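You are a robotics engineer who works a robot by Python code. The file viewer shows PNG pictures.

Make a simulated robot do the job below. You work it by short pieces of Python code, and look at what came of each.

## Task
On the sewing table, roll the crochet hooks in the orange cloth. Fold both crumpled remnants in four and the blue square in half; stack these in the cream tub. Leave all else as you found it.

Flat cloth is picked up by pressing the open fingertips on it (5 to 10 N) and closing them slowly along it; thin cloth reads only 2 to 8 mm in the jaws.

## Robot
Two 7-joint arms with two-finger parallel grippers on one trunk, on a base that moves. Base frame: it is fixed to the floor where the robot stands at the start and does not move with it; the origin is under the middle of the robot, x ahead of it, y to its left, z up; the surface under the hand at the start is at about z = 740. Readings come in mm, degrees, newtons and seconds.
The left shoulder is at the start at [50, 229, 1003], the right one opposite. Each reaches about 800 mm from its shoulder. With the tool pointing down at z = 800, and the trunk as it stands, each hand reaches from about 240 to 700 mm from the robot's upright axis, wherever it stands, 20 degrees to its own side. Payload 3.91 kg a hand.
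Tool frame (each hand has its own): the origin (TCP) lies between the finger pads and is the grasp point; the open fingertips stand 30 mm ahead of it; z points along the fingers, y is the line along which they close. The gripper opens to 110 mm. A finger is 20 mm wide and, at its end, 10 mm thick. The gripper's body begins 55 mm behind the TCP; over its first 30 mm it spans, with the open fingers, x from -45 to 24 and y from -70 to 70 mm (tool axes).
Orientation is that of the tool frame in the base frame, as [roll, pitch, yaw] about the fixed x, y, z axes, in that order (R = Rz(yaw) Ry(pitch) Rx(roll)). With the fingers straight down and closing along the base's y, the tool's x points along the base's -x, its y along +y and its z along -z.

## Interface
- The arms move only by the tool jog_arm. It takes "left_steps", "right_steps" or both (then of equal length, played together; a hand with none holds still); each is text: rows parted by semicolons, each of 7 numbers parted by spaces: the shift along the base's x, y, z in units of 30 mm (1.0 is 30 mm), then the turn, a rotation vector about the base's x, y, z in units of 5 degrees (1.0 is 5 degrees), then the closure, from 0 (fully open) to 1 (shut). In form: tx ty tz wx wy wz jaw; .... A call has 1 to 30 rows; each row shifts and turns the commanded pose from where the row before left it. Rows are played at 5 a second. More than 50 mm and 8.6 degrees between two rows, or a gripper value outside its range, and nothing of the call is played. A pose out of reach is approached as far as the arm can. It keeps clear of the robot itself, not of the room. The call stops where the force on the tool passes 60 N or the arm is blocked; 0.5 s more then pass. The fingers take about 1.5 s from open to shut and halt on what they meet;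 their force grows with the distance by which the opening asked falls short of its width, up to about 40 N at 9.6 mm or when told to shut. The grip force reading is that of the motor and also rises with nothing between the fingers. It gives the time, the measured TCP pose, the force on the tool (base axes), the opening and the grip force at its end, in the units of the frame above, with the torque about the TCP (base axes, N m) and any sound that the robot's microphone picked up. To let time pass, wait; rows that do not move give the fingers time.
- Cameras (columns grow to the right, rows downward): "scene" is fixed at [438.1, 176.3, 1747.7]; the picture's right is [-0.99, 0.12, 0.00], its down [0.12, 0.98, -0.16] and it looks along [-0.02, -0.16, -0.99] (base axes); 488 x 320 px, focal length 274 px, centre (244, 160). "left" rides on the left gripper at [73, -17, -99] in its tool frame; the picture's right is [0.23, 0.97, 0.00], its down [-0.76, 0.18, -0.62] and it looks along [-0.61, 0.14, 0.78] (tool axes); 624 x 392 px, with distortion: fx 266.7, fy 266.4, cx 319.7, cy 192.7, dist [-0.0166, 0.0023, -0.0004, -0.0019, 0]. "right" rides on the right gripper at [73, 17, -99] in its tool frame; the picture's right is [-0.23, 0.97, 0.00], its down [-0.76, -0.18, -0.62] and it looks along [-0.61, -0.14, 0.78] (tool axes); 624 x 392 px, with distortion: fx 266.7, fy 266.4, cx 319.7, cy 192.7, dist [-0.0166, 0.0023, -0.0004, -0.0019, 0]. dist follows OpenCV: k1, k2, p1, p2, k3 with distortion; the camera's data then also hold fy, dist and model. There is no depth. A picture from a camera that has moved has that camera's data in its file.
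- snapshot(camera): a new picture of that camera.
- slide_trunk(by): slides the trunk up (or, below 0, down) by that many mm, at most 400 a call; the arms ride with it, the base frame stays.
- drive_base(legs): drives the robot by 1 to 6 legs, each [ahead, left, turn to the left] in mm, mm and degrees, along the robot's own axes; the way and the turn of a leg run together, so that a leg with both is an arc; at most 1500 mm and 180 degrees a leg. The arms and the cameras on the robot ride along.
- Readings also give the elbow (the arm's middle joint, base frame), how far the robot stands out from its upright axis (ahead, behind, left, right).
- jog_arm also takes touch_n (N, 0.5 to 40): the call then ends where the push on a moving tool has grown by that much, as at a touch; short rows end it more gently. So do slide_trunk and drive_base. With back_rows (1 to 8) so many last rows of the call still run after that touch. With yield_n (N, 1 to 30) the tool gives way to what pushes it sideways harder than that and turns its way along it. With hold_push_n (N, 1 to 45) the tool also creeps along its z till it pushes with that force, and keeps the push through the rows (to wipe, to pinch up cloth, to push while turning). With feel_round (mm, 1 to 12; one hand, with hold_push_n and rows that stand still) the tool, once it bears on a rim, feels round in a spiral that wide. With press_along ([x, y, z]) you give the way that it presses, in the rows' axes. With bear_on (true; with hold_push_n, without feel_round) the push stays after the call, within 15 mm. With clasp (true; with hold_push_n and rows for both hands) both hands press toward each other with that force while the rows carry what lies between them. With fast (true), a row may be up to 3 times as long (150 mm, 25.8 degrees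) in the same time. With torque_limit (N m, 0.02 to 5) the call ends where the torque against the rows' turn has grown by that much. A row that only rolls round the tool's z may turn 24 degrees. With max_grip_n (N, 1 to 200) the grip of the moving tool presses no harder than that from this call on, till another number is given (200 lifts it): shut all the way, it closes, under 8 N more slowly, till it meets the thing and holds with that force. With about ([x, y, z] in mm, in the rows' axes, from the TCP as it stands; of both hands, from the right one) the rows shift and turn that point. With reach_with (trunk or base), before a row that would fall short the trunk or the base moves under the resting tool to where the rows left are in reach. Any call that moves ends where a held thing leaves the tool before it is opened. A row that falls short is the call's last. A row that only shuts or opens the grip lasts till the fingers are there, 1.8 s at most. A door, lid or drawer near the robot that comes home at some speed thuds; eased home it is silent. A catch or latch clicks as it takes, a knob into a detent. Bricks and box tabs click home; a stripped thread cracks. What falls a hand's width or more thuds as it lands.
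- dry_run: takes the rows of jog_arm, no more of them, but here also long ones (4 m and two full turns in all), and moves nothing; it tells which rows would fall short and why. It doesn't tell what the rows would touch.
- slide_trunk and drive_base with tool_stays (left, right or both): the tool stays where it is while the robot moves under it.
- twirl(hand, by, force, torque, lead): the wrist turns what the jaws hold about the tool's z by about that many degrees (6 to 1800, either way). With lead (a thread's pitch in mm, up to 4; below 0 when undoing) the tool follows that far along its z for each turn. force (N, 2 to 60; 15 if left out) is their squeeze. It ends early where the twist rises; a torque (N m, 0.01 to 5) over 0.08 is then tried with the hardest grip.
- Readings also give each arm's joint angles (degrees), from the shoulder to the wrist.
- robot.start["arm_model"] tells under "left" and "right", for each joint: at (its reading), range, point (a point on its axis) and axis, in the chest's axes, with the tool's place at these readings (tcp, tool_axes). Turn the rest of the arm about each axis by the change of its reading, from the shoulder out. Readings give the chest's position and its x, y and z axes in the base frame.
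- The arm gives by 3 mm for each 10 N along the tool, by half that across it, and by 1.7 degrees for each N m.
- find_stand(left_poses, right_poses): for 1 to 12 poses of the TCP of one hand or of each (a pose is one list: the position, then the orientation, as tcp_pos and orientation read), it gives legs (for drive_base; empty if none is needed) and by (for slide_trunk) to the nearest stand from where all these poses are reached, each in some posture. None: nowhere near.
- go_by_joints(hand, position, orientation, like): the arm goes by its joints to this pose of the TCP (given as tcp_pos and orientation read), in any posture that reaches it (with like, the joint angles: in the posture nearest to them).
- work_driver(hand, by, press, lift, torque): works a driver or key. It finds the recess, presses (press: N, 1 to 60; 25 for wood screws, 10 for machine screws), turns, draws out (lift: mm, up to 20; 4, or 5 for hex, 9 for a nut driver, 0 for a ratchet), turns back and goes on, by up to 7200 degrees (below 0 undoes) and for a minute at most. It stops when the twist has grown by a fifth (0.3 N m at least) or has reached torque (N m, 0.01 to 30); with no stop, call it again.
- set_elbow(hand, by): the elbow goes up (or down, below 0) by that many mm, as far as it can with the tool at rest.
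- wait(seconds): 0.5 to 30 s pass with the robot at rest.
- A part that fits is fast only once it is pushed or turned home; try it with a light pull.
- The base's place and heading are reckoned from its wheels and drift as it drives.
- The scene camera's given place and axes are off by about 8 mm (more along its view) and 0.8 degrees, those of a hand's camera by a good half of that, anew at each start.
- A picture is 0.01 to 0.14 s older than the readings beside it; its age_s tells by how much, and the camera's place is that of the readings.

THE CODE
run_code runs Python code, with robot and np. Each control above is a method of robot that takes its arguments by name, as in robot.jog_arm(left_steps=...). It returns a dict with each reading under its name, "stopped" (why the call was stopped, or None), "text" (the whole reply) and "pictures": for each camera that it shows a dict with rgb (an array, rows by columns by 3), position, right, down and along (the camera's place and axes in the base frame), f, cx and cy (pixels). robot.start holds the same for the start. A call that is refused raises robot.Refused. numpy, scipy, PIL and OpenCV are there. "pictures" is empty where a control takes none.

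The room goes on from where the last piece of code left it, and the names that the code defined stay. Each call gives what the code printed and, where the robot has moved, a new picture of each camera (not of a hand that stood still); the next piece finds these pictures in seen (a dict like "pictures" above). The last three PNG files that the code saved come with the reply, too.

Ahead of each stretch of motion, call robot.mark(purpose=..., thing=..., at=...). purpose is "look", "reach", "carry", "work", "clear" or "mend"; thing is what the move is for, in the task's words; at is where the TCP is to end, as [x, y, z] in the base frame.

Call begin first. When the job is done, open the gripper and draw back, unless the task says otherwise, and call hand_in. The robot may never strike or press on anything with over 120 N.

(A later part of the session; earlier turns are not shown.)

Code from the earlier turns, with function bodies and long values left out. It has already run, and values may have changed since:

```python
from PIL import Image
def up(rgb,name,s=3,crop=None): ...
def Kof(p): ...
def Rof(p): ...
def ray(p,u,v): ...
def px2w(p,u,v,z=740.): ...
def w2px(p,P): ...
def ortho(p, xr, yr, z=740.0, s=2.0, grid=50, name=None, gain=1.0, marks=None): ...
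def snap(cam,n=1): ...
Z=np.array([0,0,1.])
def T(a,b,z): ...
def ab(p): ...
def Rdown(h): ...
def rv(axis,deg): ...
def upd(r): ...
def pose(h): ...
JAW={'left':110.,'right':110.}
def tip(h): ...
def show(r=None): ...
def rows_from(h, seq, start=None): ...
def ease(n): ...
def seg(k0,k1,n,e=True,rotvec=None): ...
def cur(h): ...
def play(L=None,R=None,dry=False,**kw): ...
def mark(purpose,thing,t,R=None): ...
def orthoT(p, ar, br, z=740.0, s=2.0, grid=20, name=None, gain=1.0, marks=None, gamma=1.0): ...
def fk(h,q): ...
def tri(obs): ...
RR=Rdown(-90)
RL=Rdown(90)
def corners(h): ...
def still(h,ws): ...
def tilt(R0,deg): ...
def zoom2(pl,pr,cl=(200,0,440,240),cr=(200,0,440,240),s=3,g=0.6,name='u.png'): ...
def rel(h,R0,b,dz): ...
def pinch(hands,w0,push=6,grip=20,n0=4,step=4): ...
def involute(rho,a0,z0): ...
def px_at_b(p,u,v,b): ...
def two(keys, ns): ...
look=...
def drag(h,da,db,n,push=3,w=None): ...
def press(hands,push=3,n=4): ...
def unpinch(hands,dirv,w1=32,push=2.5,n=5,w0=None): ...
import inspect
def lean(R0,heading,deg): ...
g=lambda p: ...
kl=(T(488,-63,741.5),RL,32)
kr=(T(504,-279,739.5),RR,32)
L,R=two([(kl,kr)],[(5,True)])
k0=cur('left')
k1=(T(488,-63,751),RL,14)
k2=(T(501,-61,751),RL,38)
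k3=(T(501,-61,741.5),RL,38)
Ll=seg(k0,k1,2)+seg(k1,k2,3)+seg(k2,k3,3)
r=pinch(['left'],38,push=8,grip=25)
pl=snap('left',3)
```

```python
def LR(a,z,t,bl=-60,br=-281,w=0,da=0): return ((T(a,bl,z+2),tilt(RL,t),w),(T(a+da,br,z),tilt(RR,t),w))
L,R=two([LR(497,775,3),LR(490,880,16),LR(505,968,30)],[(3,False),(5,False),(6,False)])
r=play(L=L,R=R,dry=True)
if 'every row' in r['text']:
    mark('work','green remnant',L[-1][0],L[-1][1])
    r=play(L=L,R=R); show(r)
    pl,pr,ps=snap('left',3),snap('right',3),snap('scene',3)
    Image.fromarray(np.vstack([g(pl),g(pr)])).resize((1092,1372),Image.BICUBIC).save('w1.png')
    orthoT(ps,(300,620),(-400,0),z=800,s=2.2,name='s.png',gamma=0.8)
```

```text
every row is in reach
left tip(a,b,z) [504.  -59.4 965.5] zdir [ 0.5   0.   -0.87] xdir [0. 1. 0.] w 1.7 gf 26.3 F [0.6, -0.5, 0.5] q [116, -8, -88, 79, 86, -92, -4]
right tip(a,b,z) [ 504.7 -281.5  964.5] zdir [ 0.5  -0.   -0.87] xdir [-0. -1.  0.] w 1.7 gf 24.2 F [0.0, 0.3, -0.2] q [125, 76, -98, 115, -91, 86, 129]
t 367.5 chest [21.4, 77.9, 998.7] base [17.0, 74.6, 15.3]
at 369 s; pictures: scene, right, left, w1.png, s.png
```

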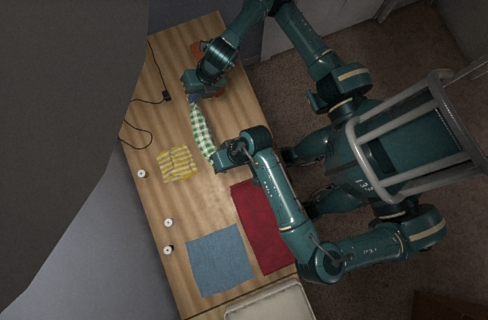

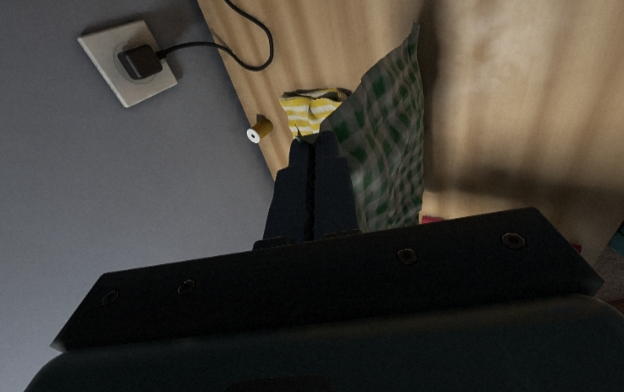

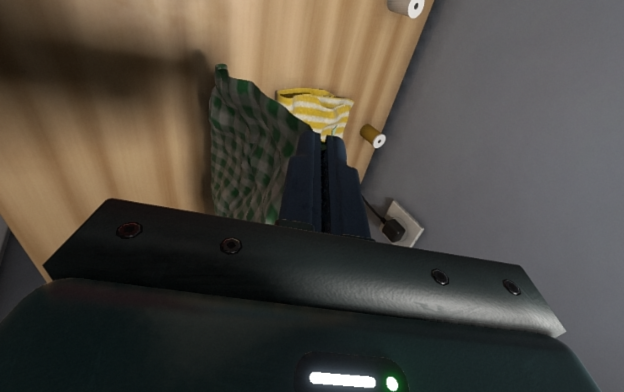

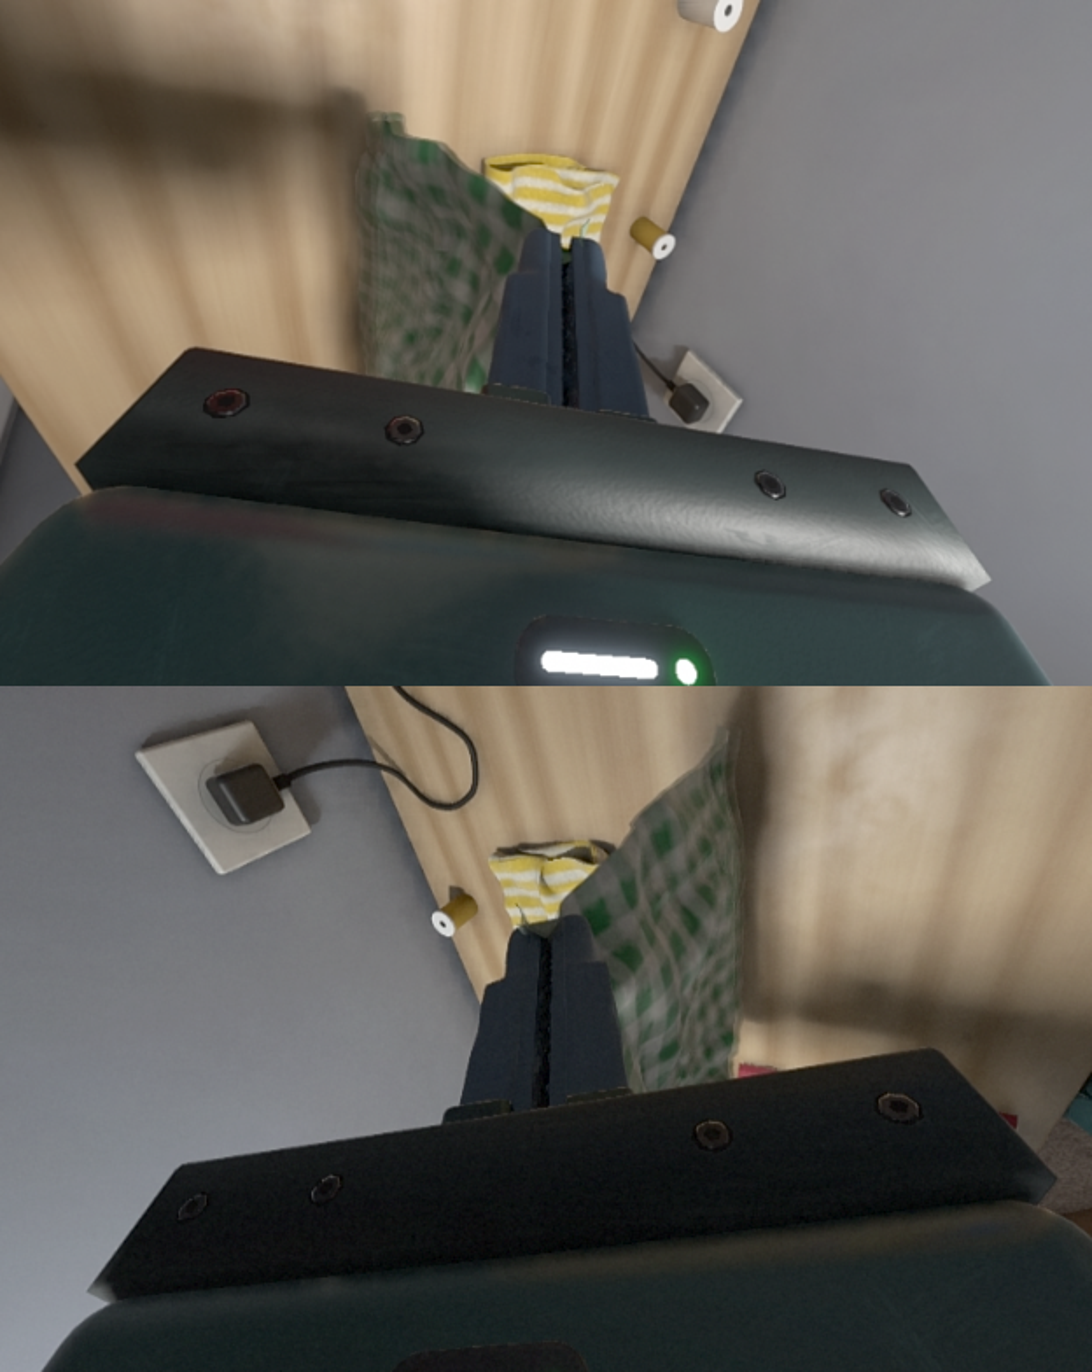

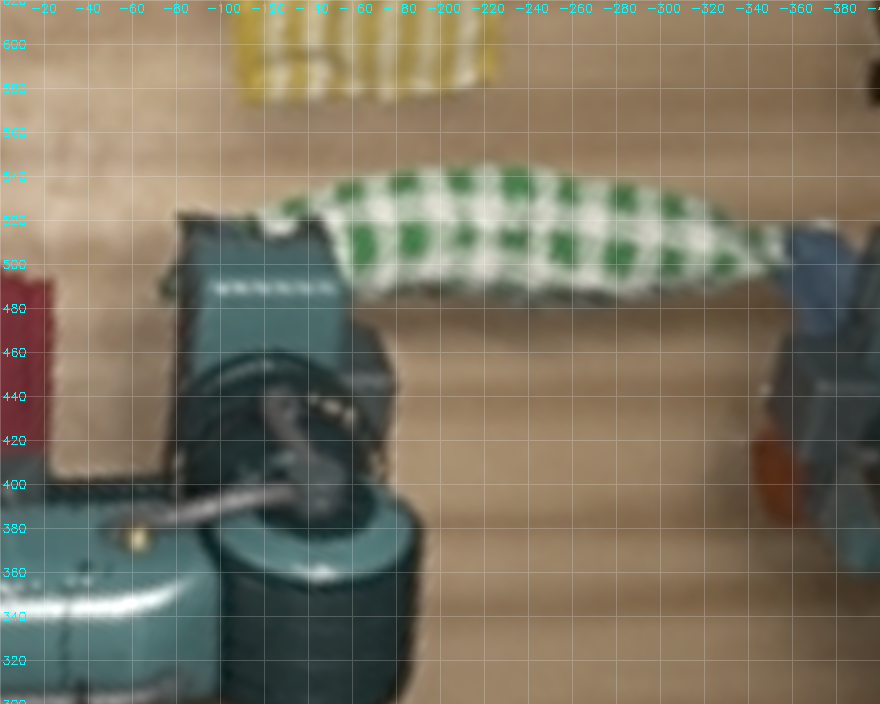

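```python
robot.wait(seconds=1.0)
pl,pr=snap('left',1),snap('right',1)
a=Image.fromarray((255*(pl['rgb'][40:240,170:350]/255.)**0.6).astype(np.uint8)).resize((810,900),Image.LANCZOS)
b=Image.fromarray((255*(pr['rgb'][10:240,290:470]/255.)**0.55).astype(np.uint8)).resize((704,900),Image.LANCZOS)
Image.fromarray(np.hstack([a,b])).save('w1.png')
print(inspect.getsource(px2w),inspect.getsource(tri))
```

```text
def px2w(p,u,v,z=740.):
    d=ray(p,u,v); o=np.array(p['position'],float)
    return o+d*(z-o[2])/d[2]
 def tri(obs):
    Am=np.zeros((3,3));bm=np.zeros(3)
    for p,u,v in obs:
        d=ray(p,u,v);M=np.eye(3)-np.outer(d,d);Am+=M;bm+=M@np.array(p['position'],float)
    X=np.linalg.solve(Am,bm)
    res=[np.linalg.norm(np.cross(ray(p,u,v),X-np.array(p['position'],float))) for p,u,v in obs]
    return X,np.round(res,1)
at 370 s; pictures: scene, w1.png
```

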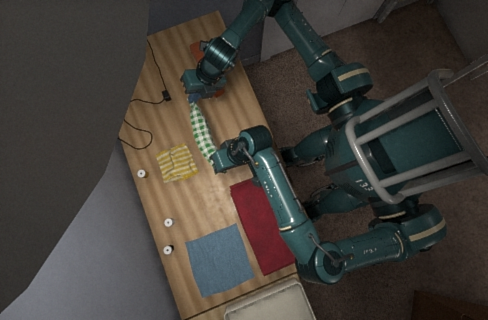

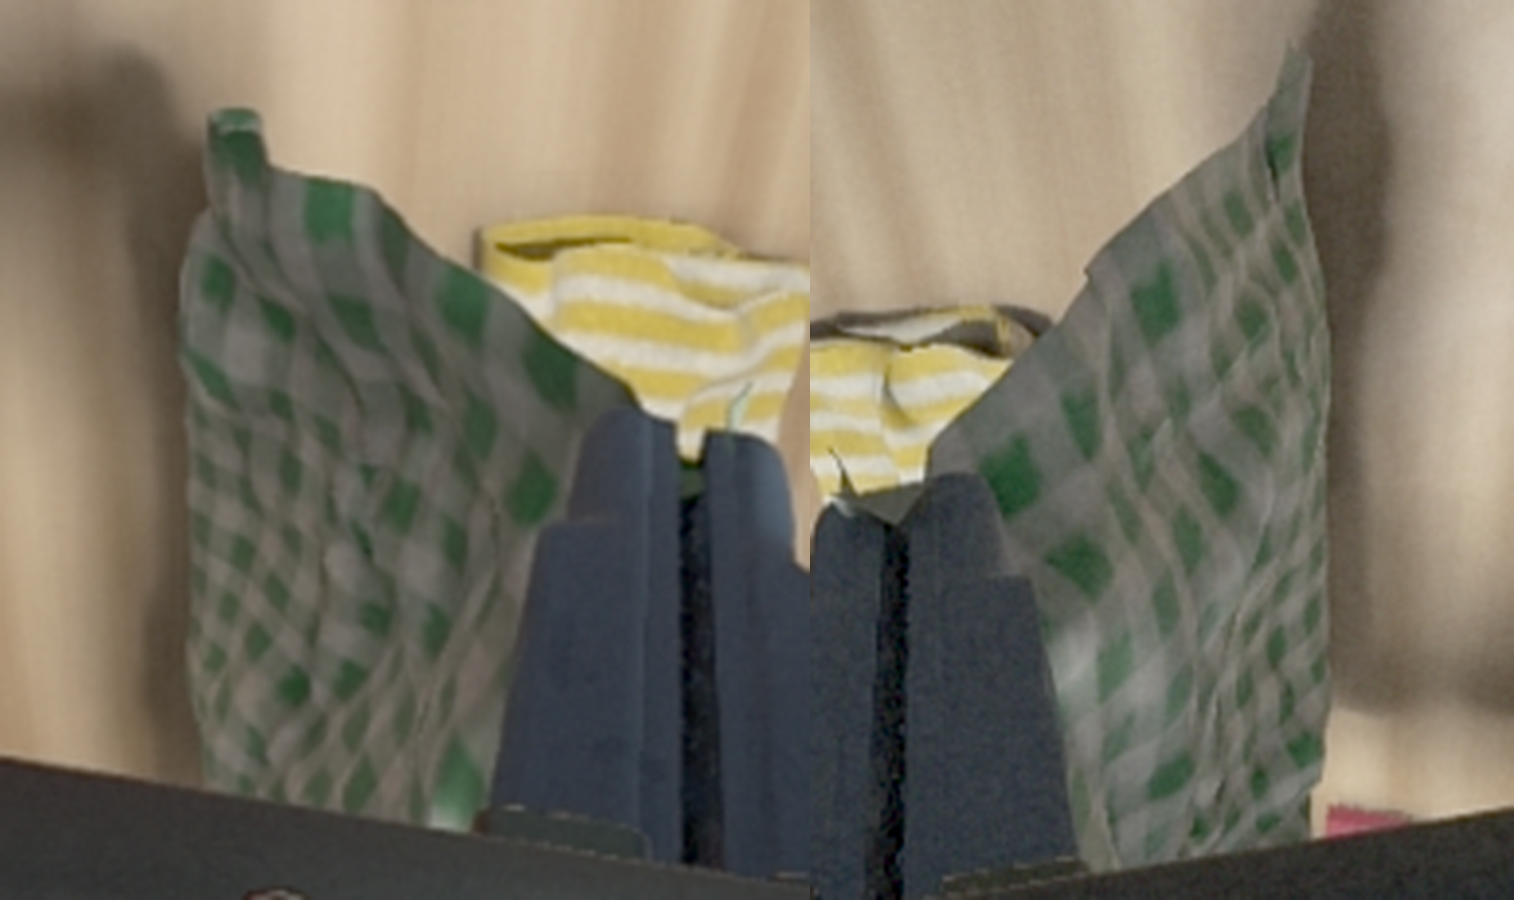

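```python
L,R=two([LR(528,946,28),LR(470,898,24),LR(402,840,20)],[(4,True),(5,False),(6,False)])
r=play(L=L,R=R,dry=True)
if 'every row' in r['text']:
    mark('work','green remnant',L[-1][0],L[-1][1])
    r=play(L=L,R=R); show(r)
    look((340,600),(-340,-10),2.6)
    im=(255*(pl['rgb']/255.)**0.65).astype(np.uint8)
    Image.fromarray(im[30:250,200:460]).resize((1300,1100),Image.LANCZOS).save('w1.png')
```

```text
every row is in reach
left tip(a,b,z) [402.8 -60.7 841.9] zdir [ 0.34  0.   -0.94] xdir [-0.01  1.    0.  ] w 1.7 gf 26.1 F [0.4, -0.7, 0.3] q [105, -9, -92, 97, 85, -89, 16]
right tip(a,b,z) [ 401.8 -281.8  839.8] zdir [ 0.34 -0.   -0.94] xdir [-0. -1.  0.] w 1.7 gf 24.1 F [0.0, 0.3, -0.3] q [114, 93, -102, 135, -96, 84, 133]
t 374.5 chest [21.5, 77.9, 999.9] base [17.0, 74.6, 15.3]
at 375 s; pictures: scene, right, left, g.png, s.png, w1.png
```

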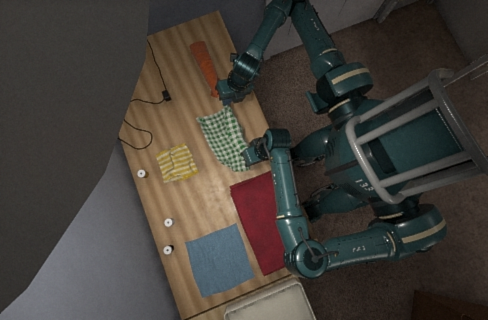

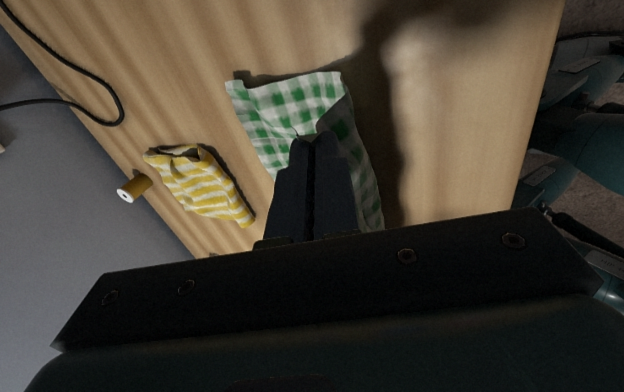

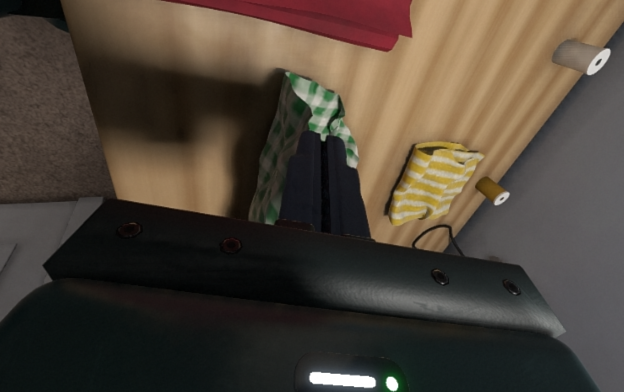

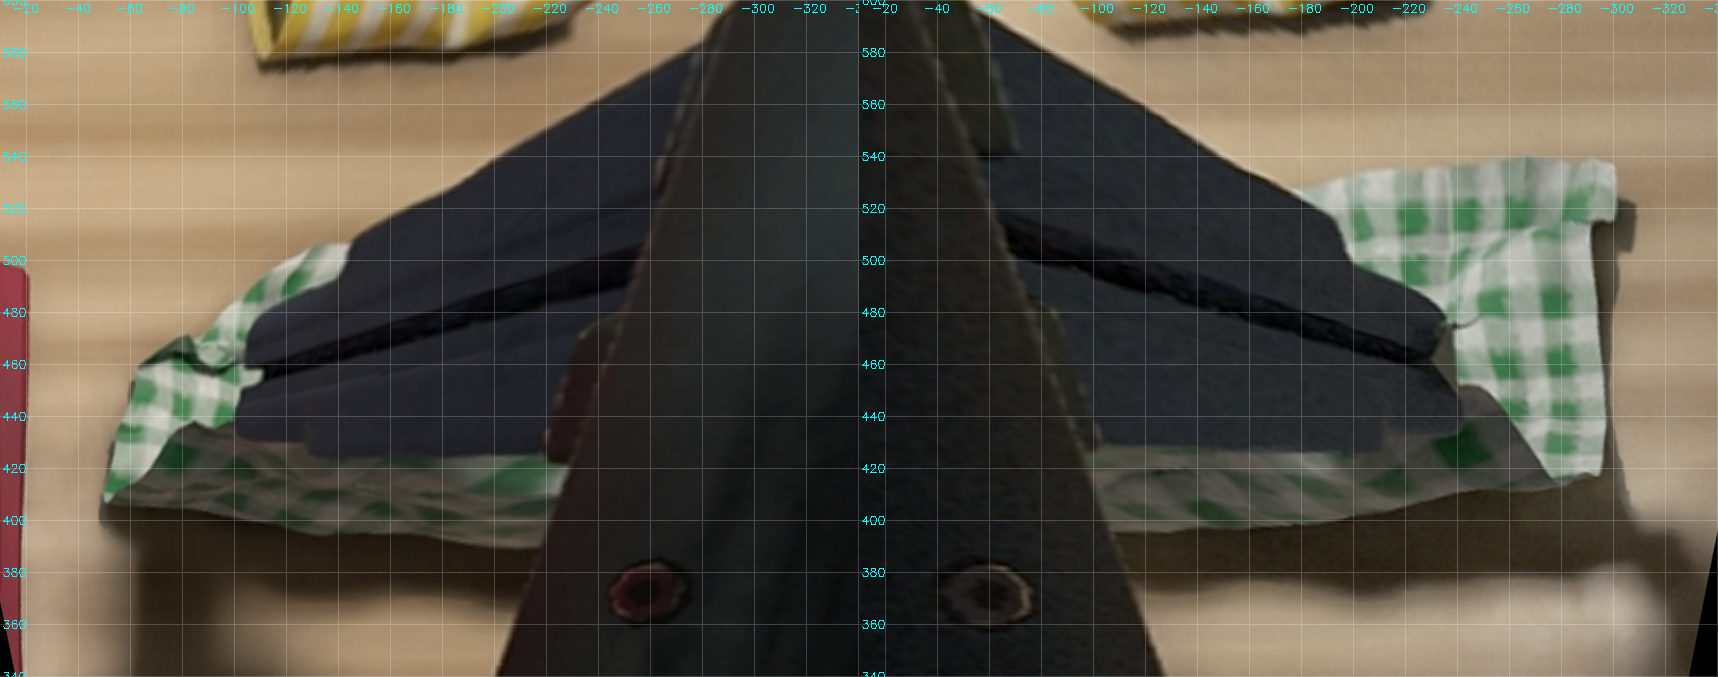

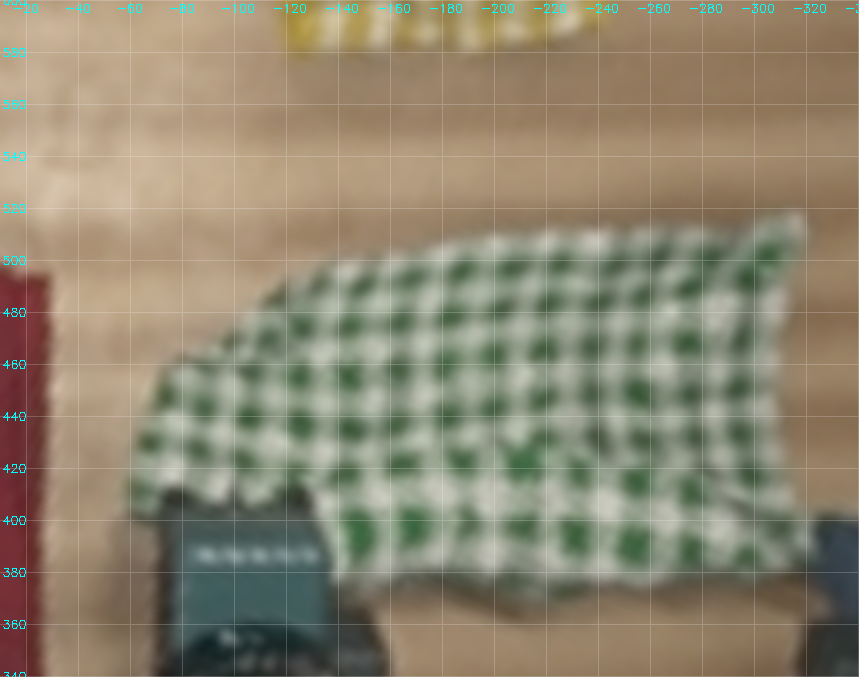

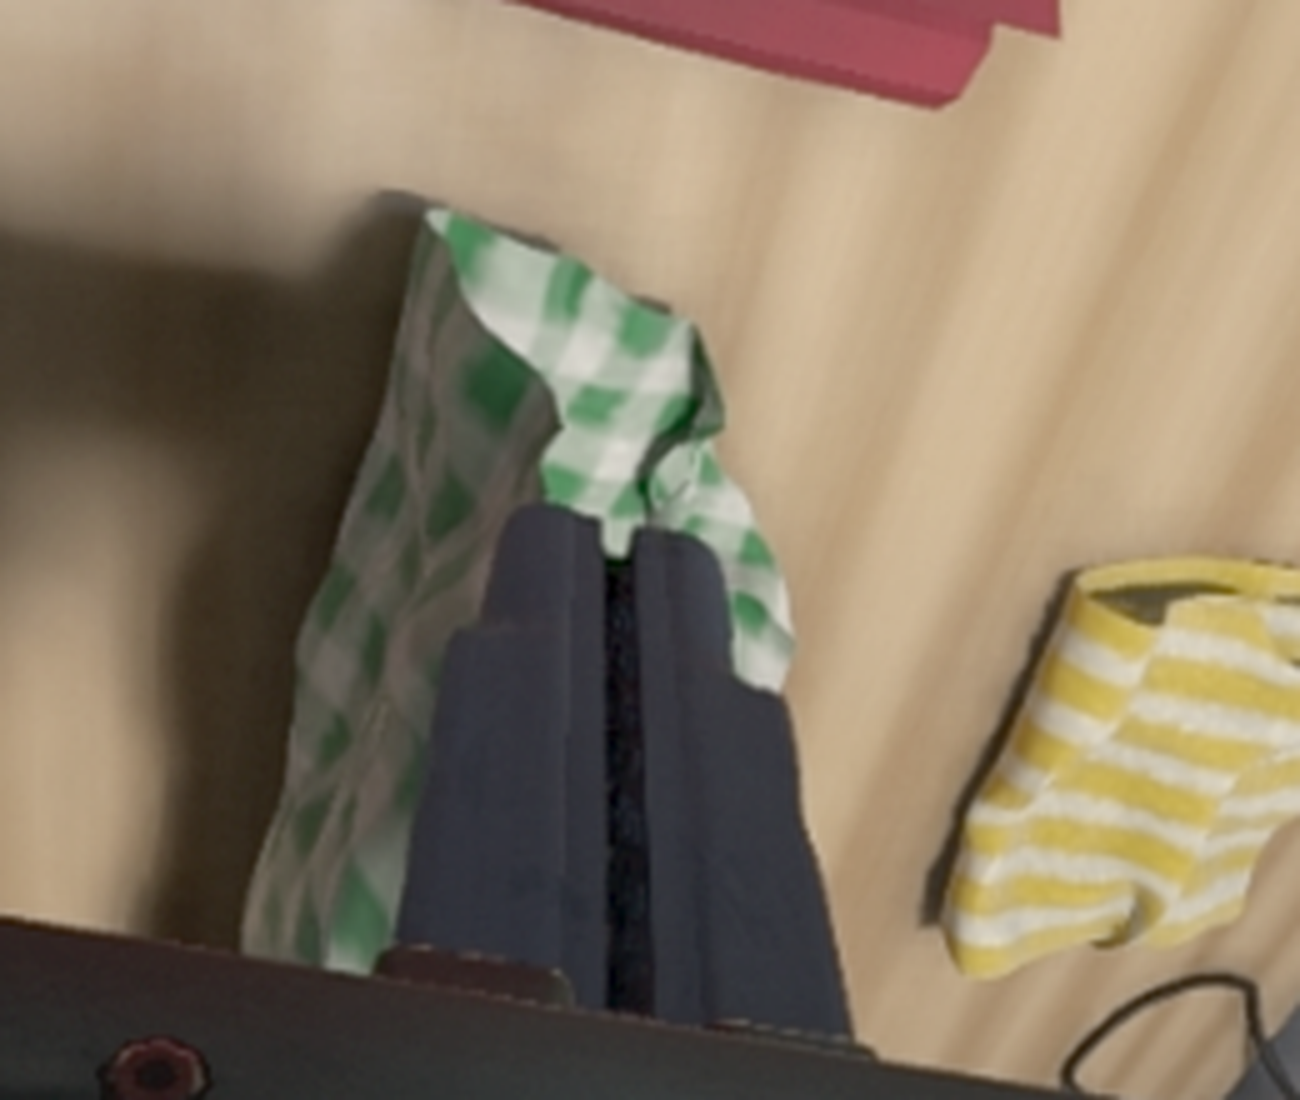

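```python
L,R=two([((T(340,-61,786),tilt(RL,8),0),(T(334,-282,778),tilt(RR,4),0))],[(7,True)])
r=play(L=L,R=R,dry=True)
if 'every row' in r['text']:
    mark('work','green remnant',L[-1][0],L[-1][1])
    r=play(L=L,R=R); show(r)
    look((280,560),(-340,-10),2.6)
    im=(255*(pl['rgb']/255.)**0.75).astype(np.uint8)
    Image.fromarray(im[70:250,310:520]).resize((1260,1080),Image.LANCZOS).save('w1.png')
```

```text
every row is in reach
left tip(a,b,z) [340.1 -60.7 786.6] zdir [ 0.13 -0.   -0.99] xdir [ 0.  1. -0.] w 1.7 gf 26.1 F [0.6, -0.4, 0.0] q [98, -10, -94, 100, 89, -86, 20]
right tip(a,b,z) [ 334.3 -281.3  778.2] zdir [ 0.07 -0.   -1.  ] xdir [-0. -1.  0.] w 1.7 gf 24.4 F [-0.2, 0.1, -0.1] q [106, 96, -106, 138, -94, 88, 133]
t 376.4 chest [21.5, 77.9, 999.2] base [17.0, 74.6, 15.3]
at 376 s; pictures: scene, right, left, g.png, s.png, w1.png
```

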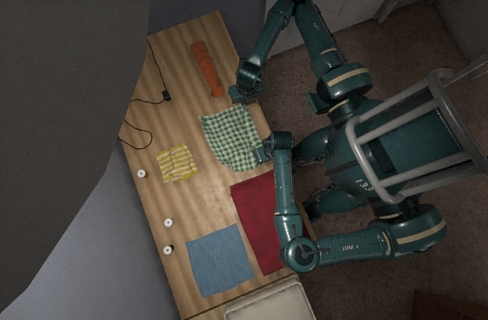

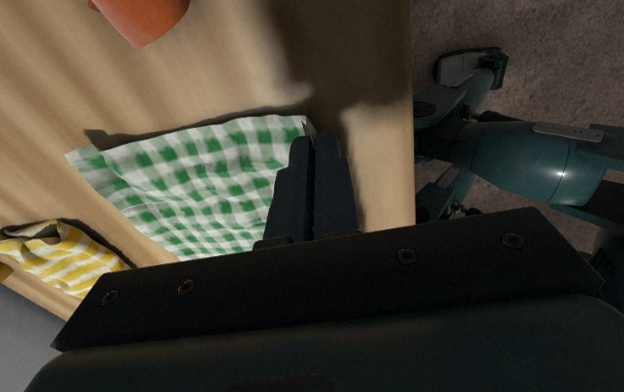

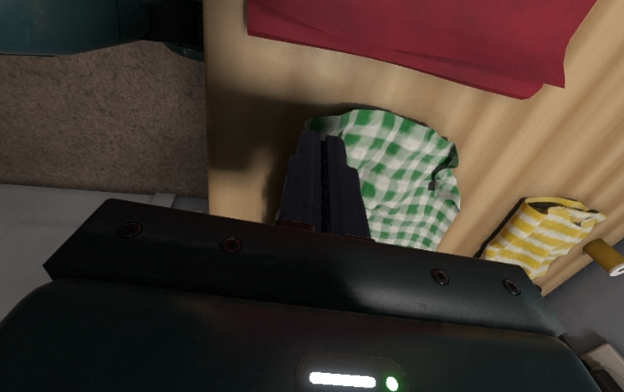

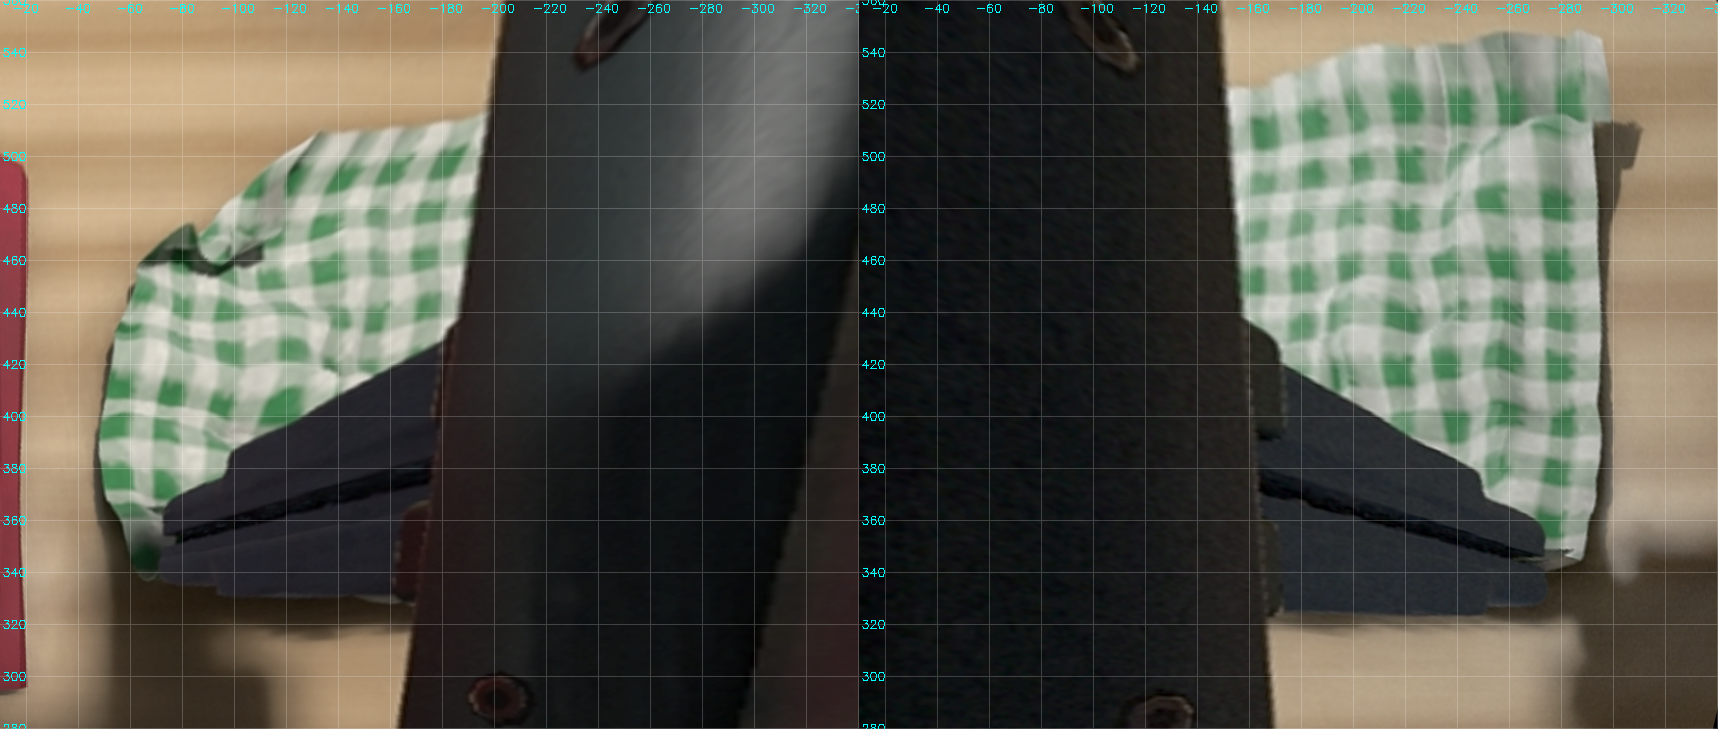

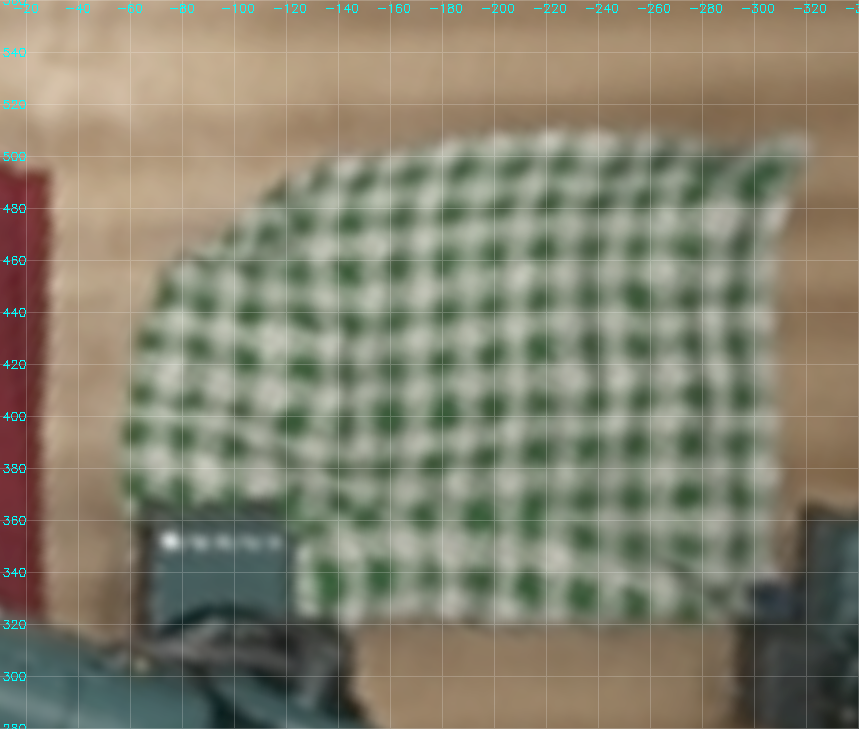

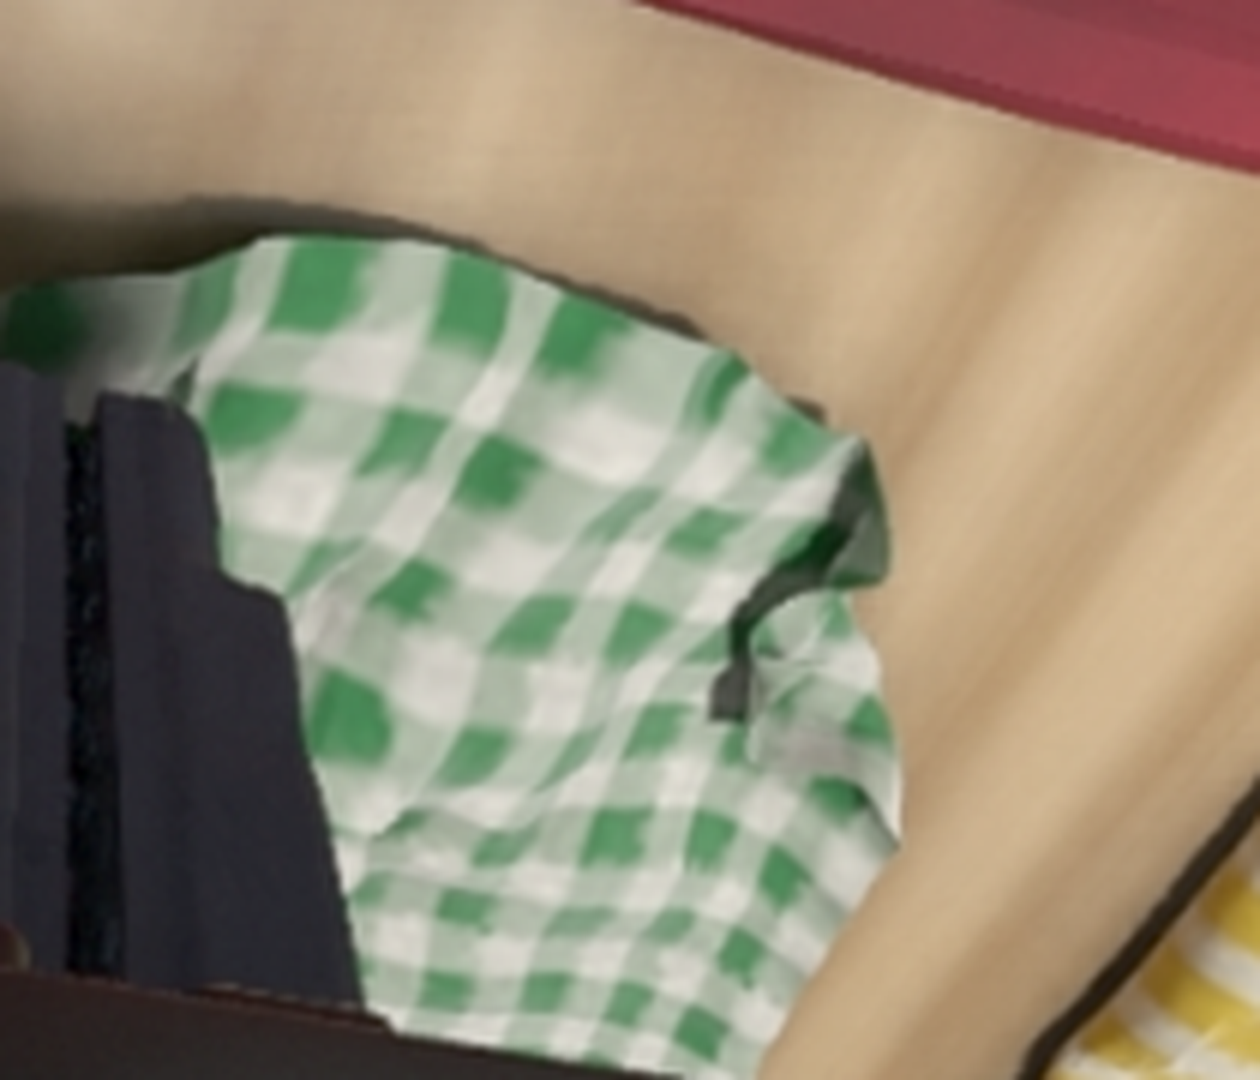

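```python
print([(h,ab(tip(h)).round(1),JAW[h]) for h in ('left','right')])
Rw=Rdown(123)
k0=cur('left')
k1=(T(356,-61,756),RL,0); k2=(T(358,-61,754),RL,24); k3=(T(360,-63,790),RL,24); k4=(T(425,-112,790),Rw,8)
Ll=seg(k0,k1,4)+seg(k1,k2,2)+seg(k2,k3,3,e=False)+seg(k3,k4,7)
r=play(L=Ll,dry=True)
if 'every row' in r['text']:
    mark('reach','green remnant turned-in corner',k4[0],Rw)
    r=play(L=Ll); show(r)
    pl=snap('left',5)
    orthoT(pl,(320,540),(-220,-20),z=742,s=5,name='g.png',gamma=0.8)
    im=(255*(pl['rgb']/255.)**0.75).astype(np.uint8)
    Image.fromarray(im[20:250,250:520]).resize((1350,1150),Image.LANCZOS).save('w1.png')
```

```text
[('left', array([340.1, -60.7, 786.6]), np.float64(0.0)), ('right', array([ 334.3, -281.3,  778.2]), np.float64(0.0))]
every row is in reach
left tip(a,b,z) [ 424.7 -112.4  789.7] zdir [-0.  0. -1.] xdir [-0.54  0.84  0.01] w 7.2 gf 0.0 F [0.1, -0.3, 0.2] q [94, -18, -93, 67, 96, -88, 28]
right tip(a,b,z) [ 334.7 -281.4  778.4] zdir [ 0.07 -0.   -1.  ] xdir [-0. -1.  0.] w 1.7 gf 24.5 F [-0.4, 0.1, -0.2] q [106, 96, -106, 138, -94, 88, 133]
t 380.0 chest [21.4, 77.8, 999.4] base [17.0, 74.6, 15.3]
at 380 s; pictures: scene, left, g.png, w1.png
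```

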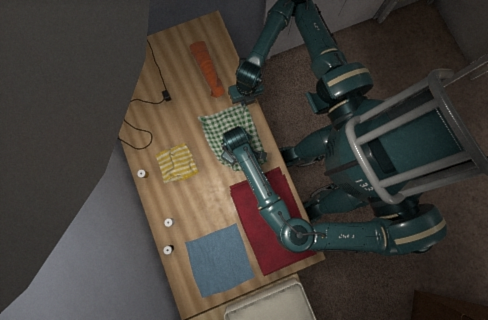

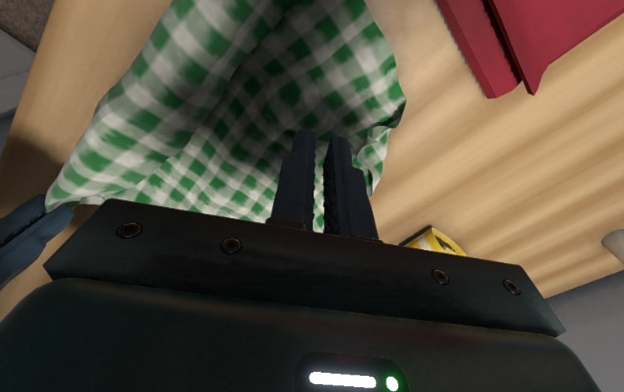

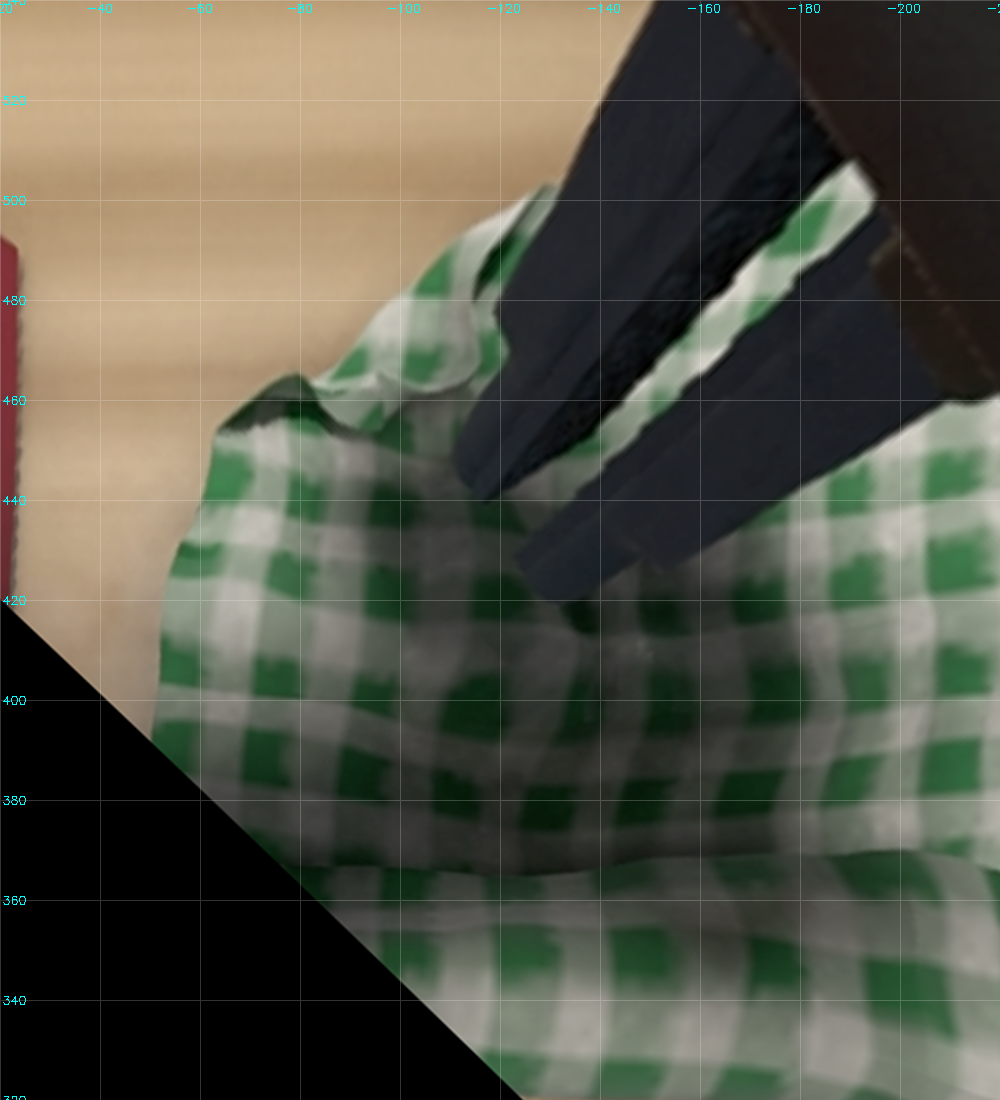

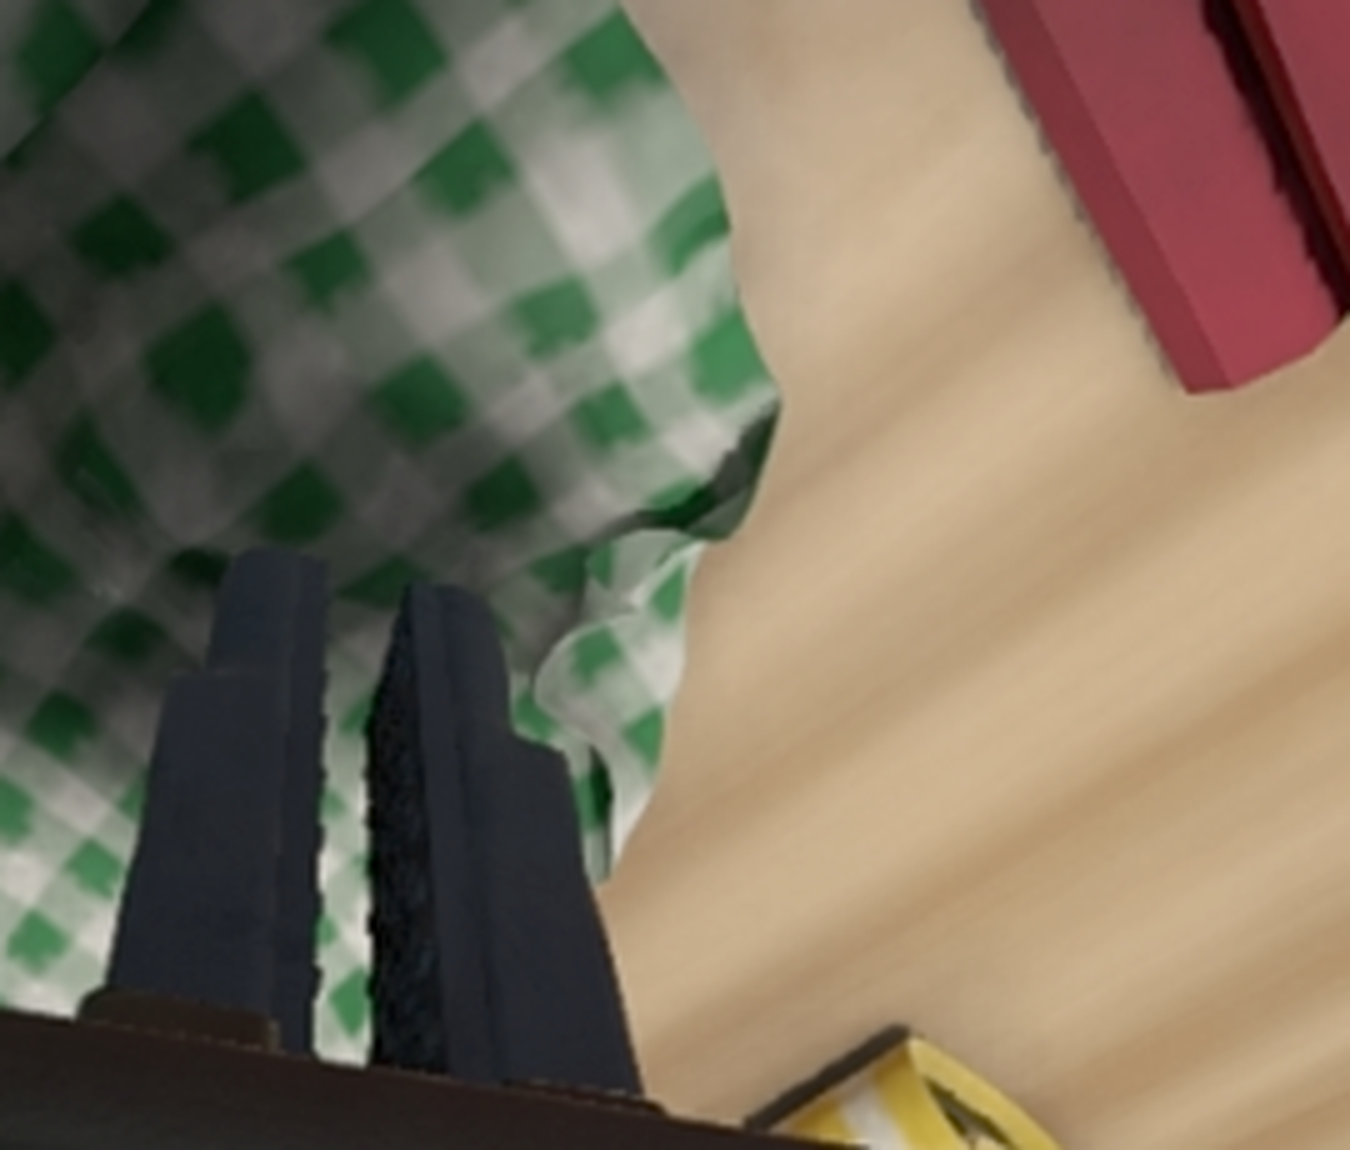

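```python
Rw=Rdown(128); dv=T(np.cos(np.radians(38)),np.sin(np.radians(38)),0)
k1=(T(443,-117,741.5),Rw,8)
Ll=seg(cur('left'),k1,5)
mark('work','green remnant turned-in corner',k1[0]+dv*38,Rw)
r=play(L=Ll)
r=press(['left'],push=4,n=4); show(r)
r=unpinch(['left'],dv,w1=48,push=4,n=8); show(r)
pl=snap('left',3)
orthoT(pl,(380,560),(-200,-20),z=741,s=5,name='g.png',gamma=0.8)
```

```text
left tip(a,b,z) [ 442.9 -116.8  739.5] zdir [ 0.01 -0.   -1.  ] xdir [-0.62  0.79 -0.01] w 7.2 gf 0.0 F [0.4, 0.1, 4.9] q [90, -20, -98, 61, 94, -83, 29]
right tip(a,b,z) [ 334.5 -281.4  778.6] zdir [ 0.07 -0.   -1.  ] xdir [-0. -1.  0.] w 1.7 gf 24.3 F [-0.2, 0.2, -0.2] q [106, 96, -106, 138, -93, 88, 133]
t 382.4 chest [21.0, 77.8, 998.2] base [17.0, 74.6, 15.3]
left tip(a,b,z) [ 458.7 -104.2  739.7] zdir [ 0. -0. -1.] xdir [-0.62  0.79 -0.  ] w 46.1 gf 0.2 F [0.6, -1.3, 2.3] q [90, -18, -98, 60, 94, -83, 26]
right tip(a,b,z) [ 334.5 -281.5  778.5] zdir [ 0.07 -0.   -1.  ] xdir [-0. -1.  0.] w 1.7 gf 24.3 F [-0.1, 0.1, -0.1] q [106, 96, -106, 138, -93, 88, 133]
t 384.9 chest [21.1, 77.7, 998.1] base [17.0, 74.5, 15.3]
at 385 s; pictures: scene, left, g.png
```

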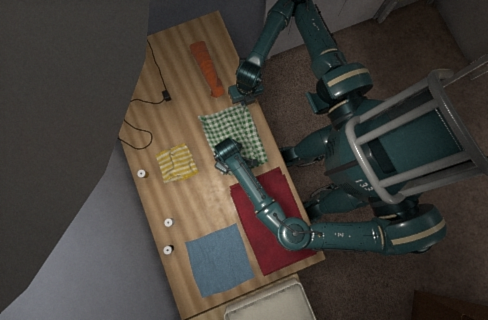

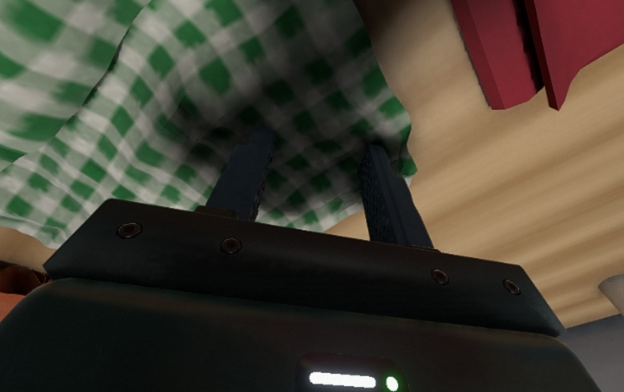

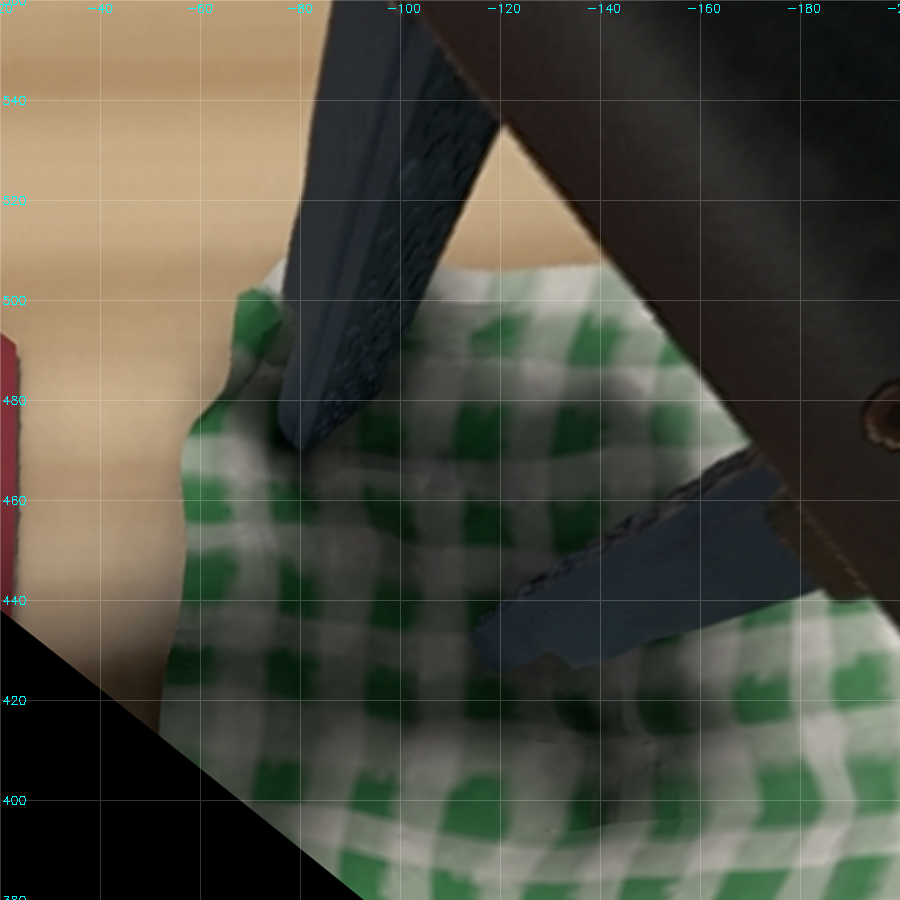

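```python
def spread(h,dirv,w1,push=4,n=8):
    prev=JAW[h]; rows=[]
    for w in np.linspace(prev,w1,n+1)[1:]:
        d=np.asarray(dirv)*(w-prev)/2/30; prev=w
        rows.append('%.4f %.4f 0 0 0 0 %.4f'%(d[0],d[1],1-w/110))
    JAW[h]=w1
    return upd(robot.jog_arm(**{h+'_steps':'; '.join(rows)},hold_push_n=push))
r=spread('left',dv,88,push=4,n=8); show(r)
k0=cur('left'); k1=(k0[0]+22*Z,k0[1],84); k2=(T(385,-62,800),RL,40)
Ll=seg(k0,k1,2,e=False)+seg(k1,k2,8)
mark('reach','green remnant near-left corner',k2[0],RL)
r=play(L=Ll); show(r)
look((280,560),(-340,-10),2.6)
im=(255*(pl['rgb']/255.)**0.75).astype(np.uint8)
Image.fromarray(im[20:250,190:520]).resize((1485,1035),Image.LANCZOS).save('w1.png')
```

```text
left tip(a,b,z) [473.9 -92.5 739.6] zdir [-0.  0. -1.] xdir [-0.62  0.79  0.  ] w 87.9 gf 0.4 F [-0.3, -1.2, 3.3] q [89, -17, -98, 59, 94, -83, 24]
right tip(a,b,z) [ 334.6 -281.4  778.5] zdir [ 0.07 -0.   -1.  ] xdir [-0. -1.  0.] w 1.7 gf 24.7 F [0.0, 0.1, -0.1] q [106, 96, -106, 138, -93, 88, 133]
t 386.9 chest [21.1, 77.8, 998.1] base [17.0, 74.5, 15.3]
left tip(a,b,z) [385.5 -60.7 799. ] zdir [ 0.01 -0.01 -1.  ] xdir [ 0.    1.   -0.01] w 40.0 gf 0.1 F [0.4, -0.2, 0.1] q [96, -7, -92, 89, 95, -87, 6]
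right tip(a,b,z) [ 334.6 -281.4  778.5] zdir [ 0.07 -0.   -1.  ] xdir [-0. -1.  0.] w 1.7 gf 24.7 F [-0.3, 0.1, -0.2] q [106, 96, -106, 138, -94, 88, 133]
t 389.3 chest [21.2, 77.8, 998.3] base [17.0, 74.5, 15.3]
at 389 s; pictures: scene, left, g.png, s.png, w1.png
```

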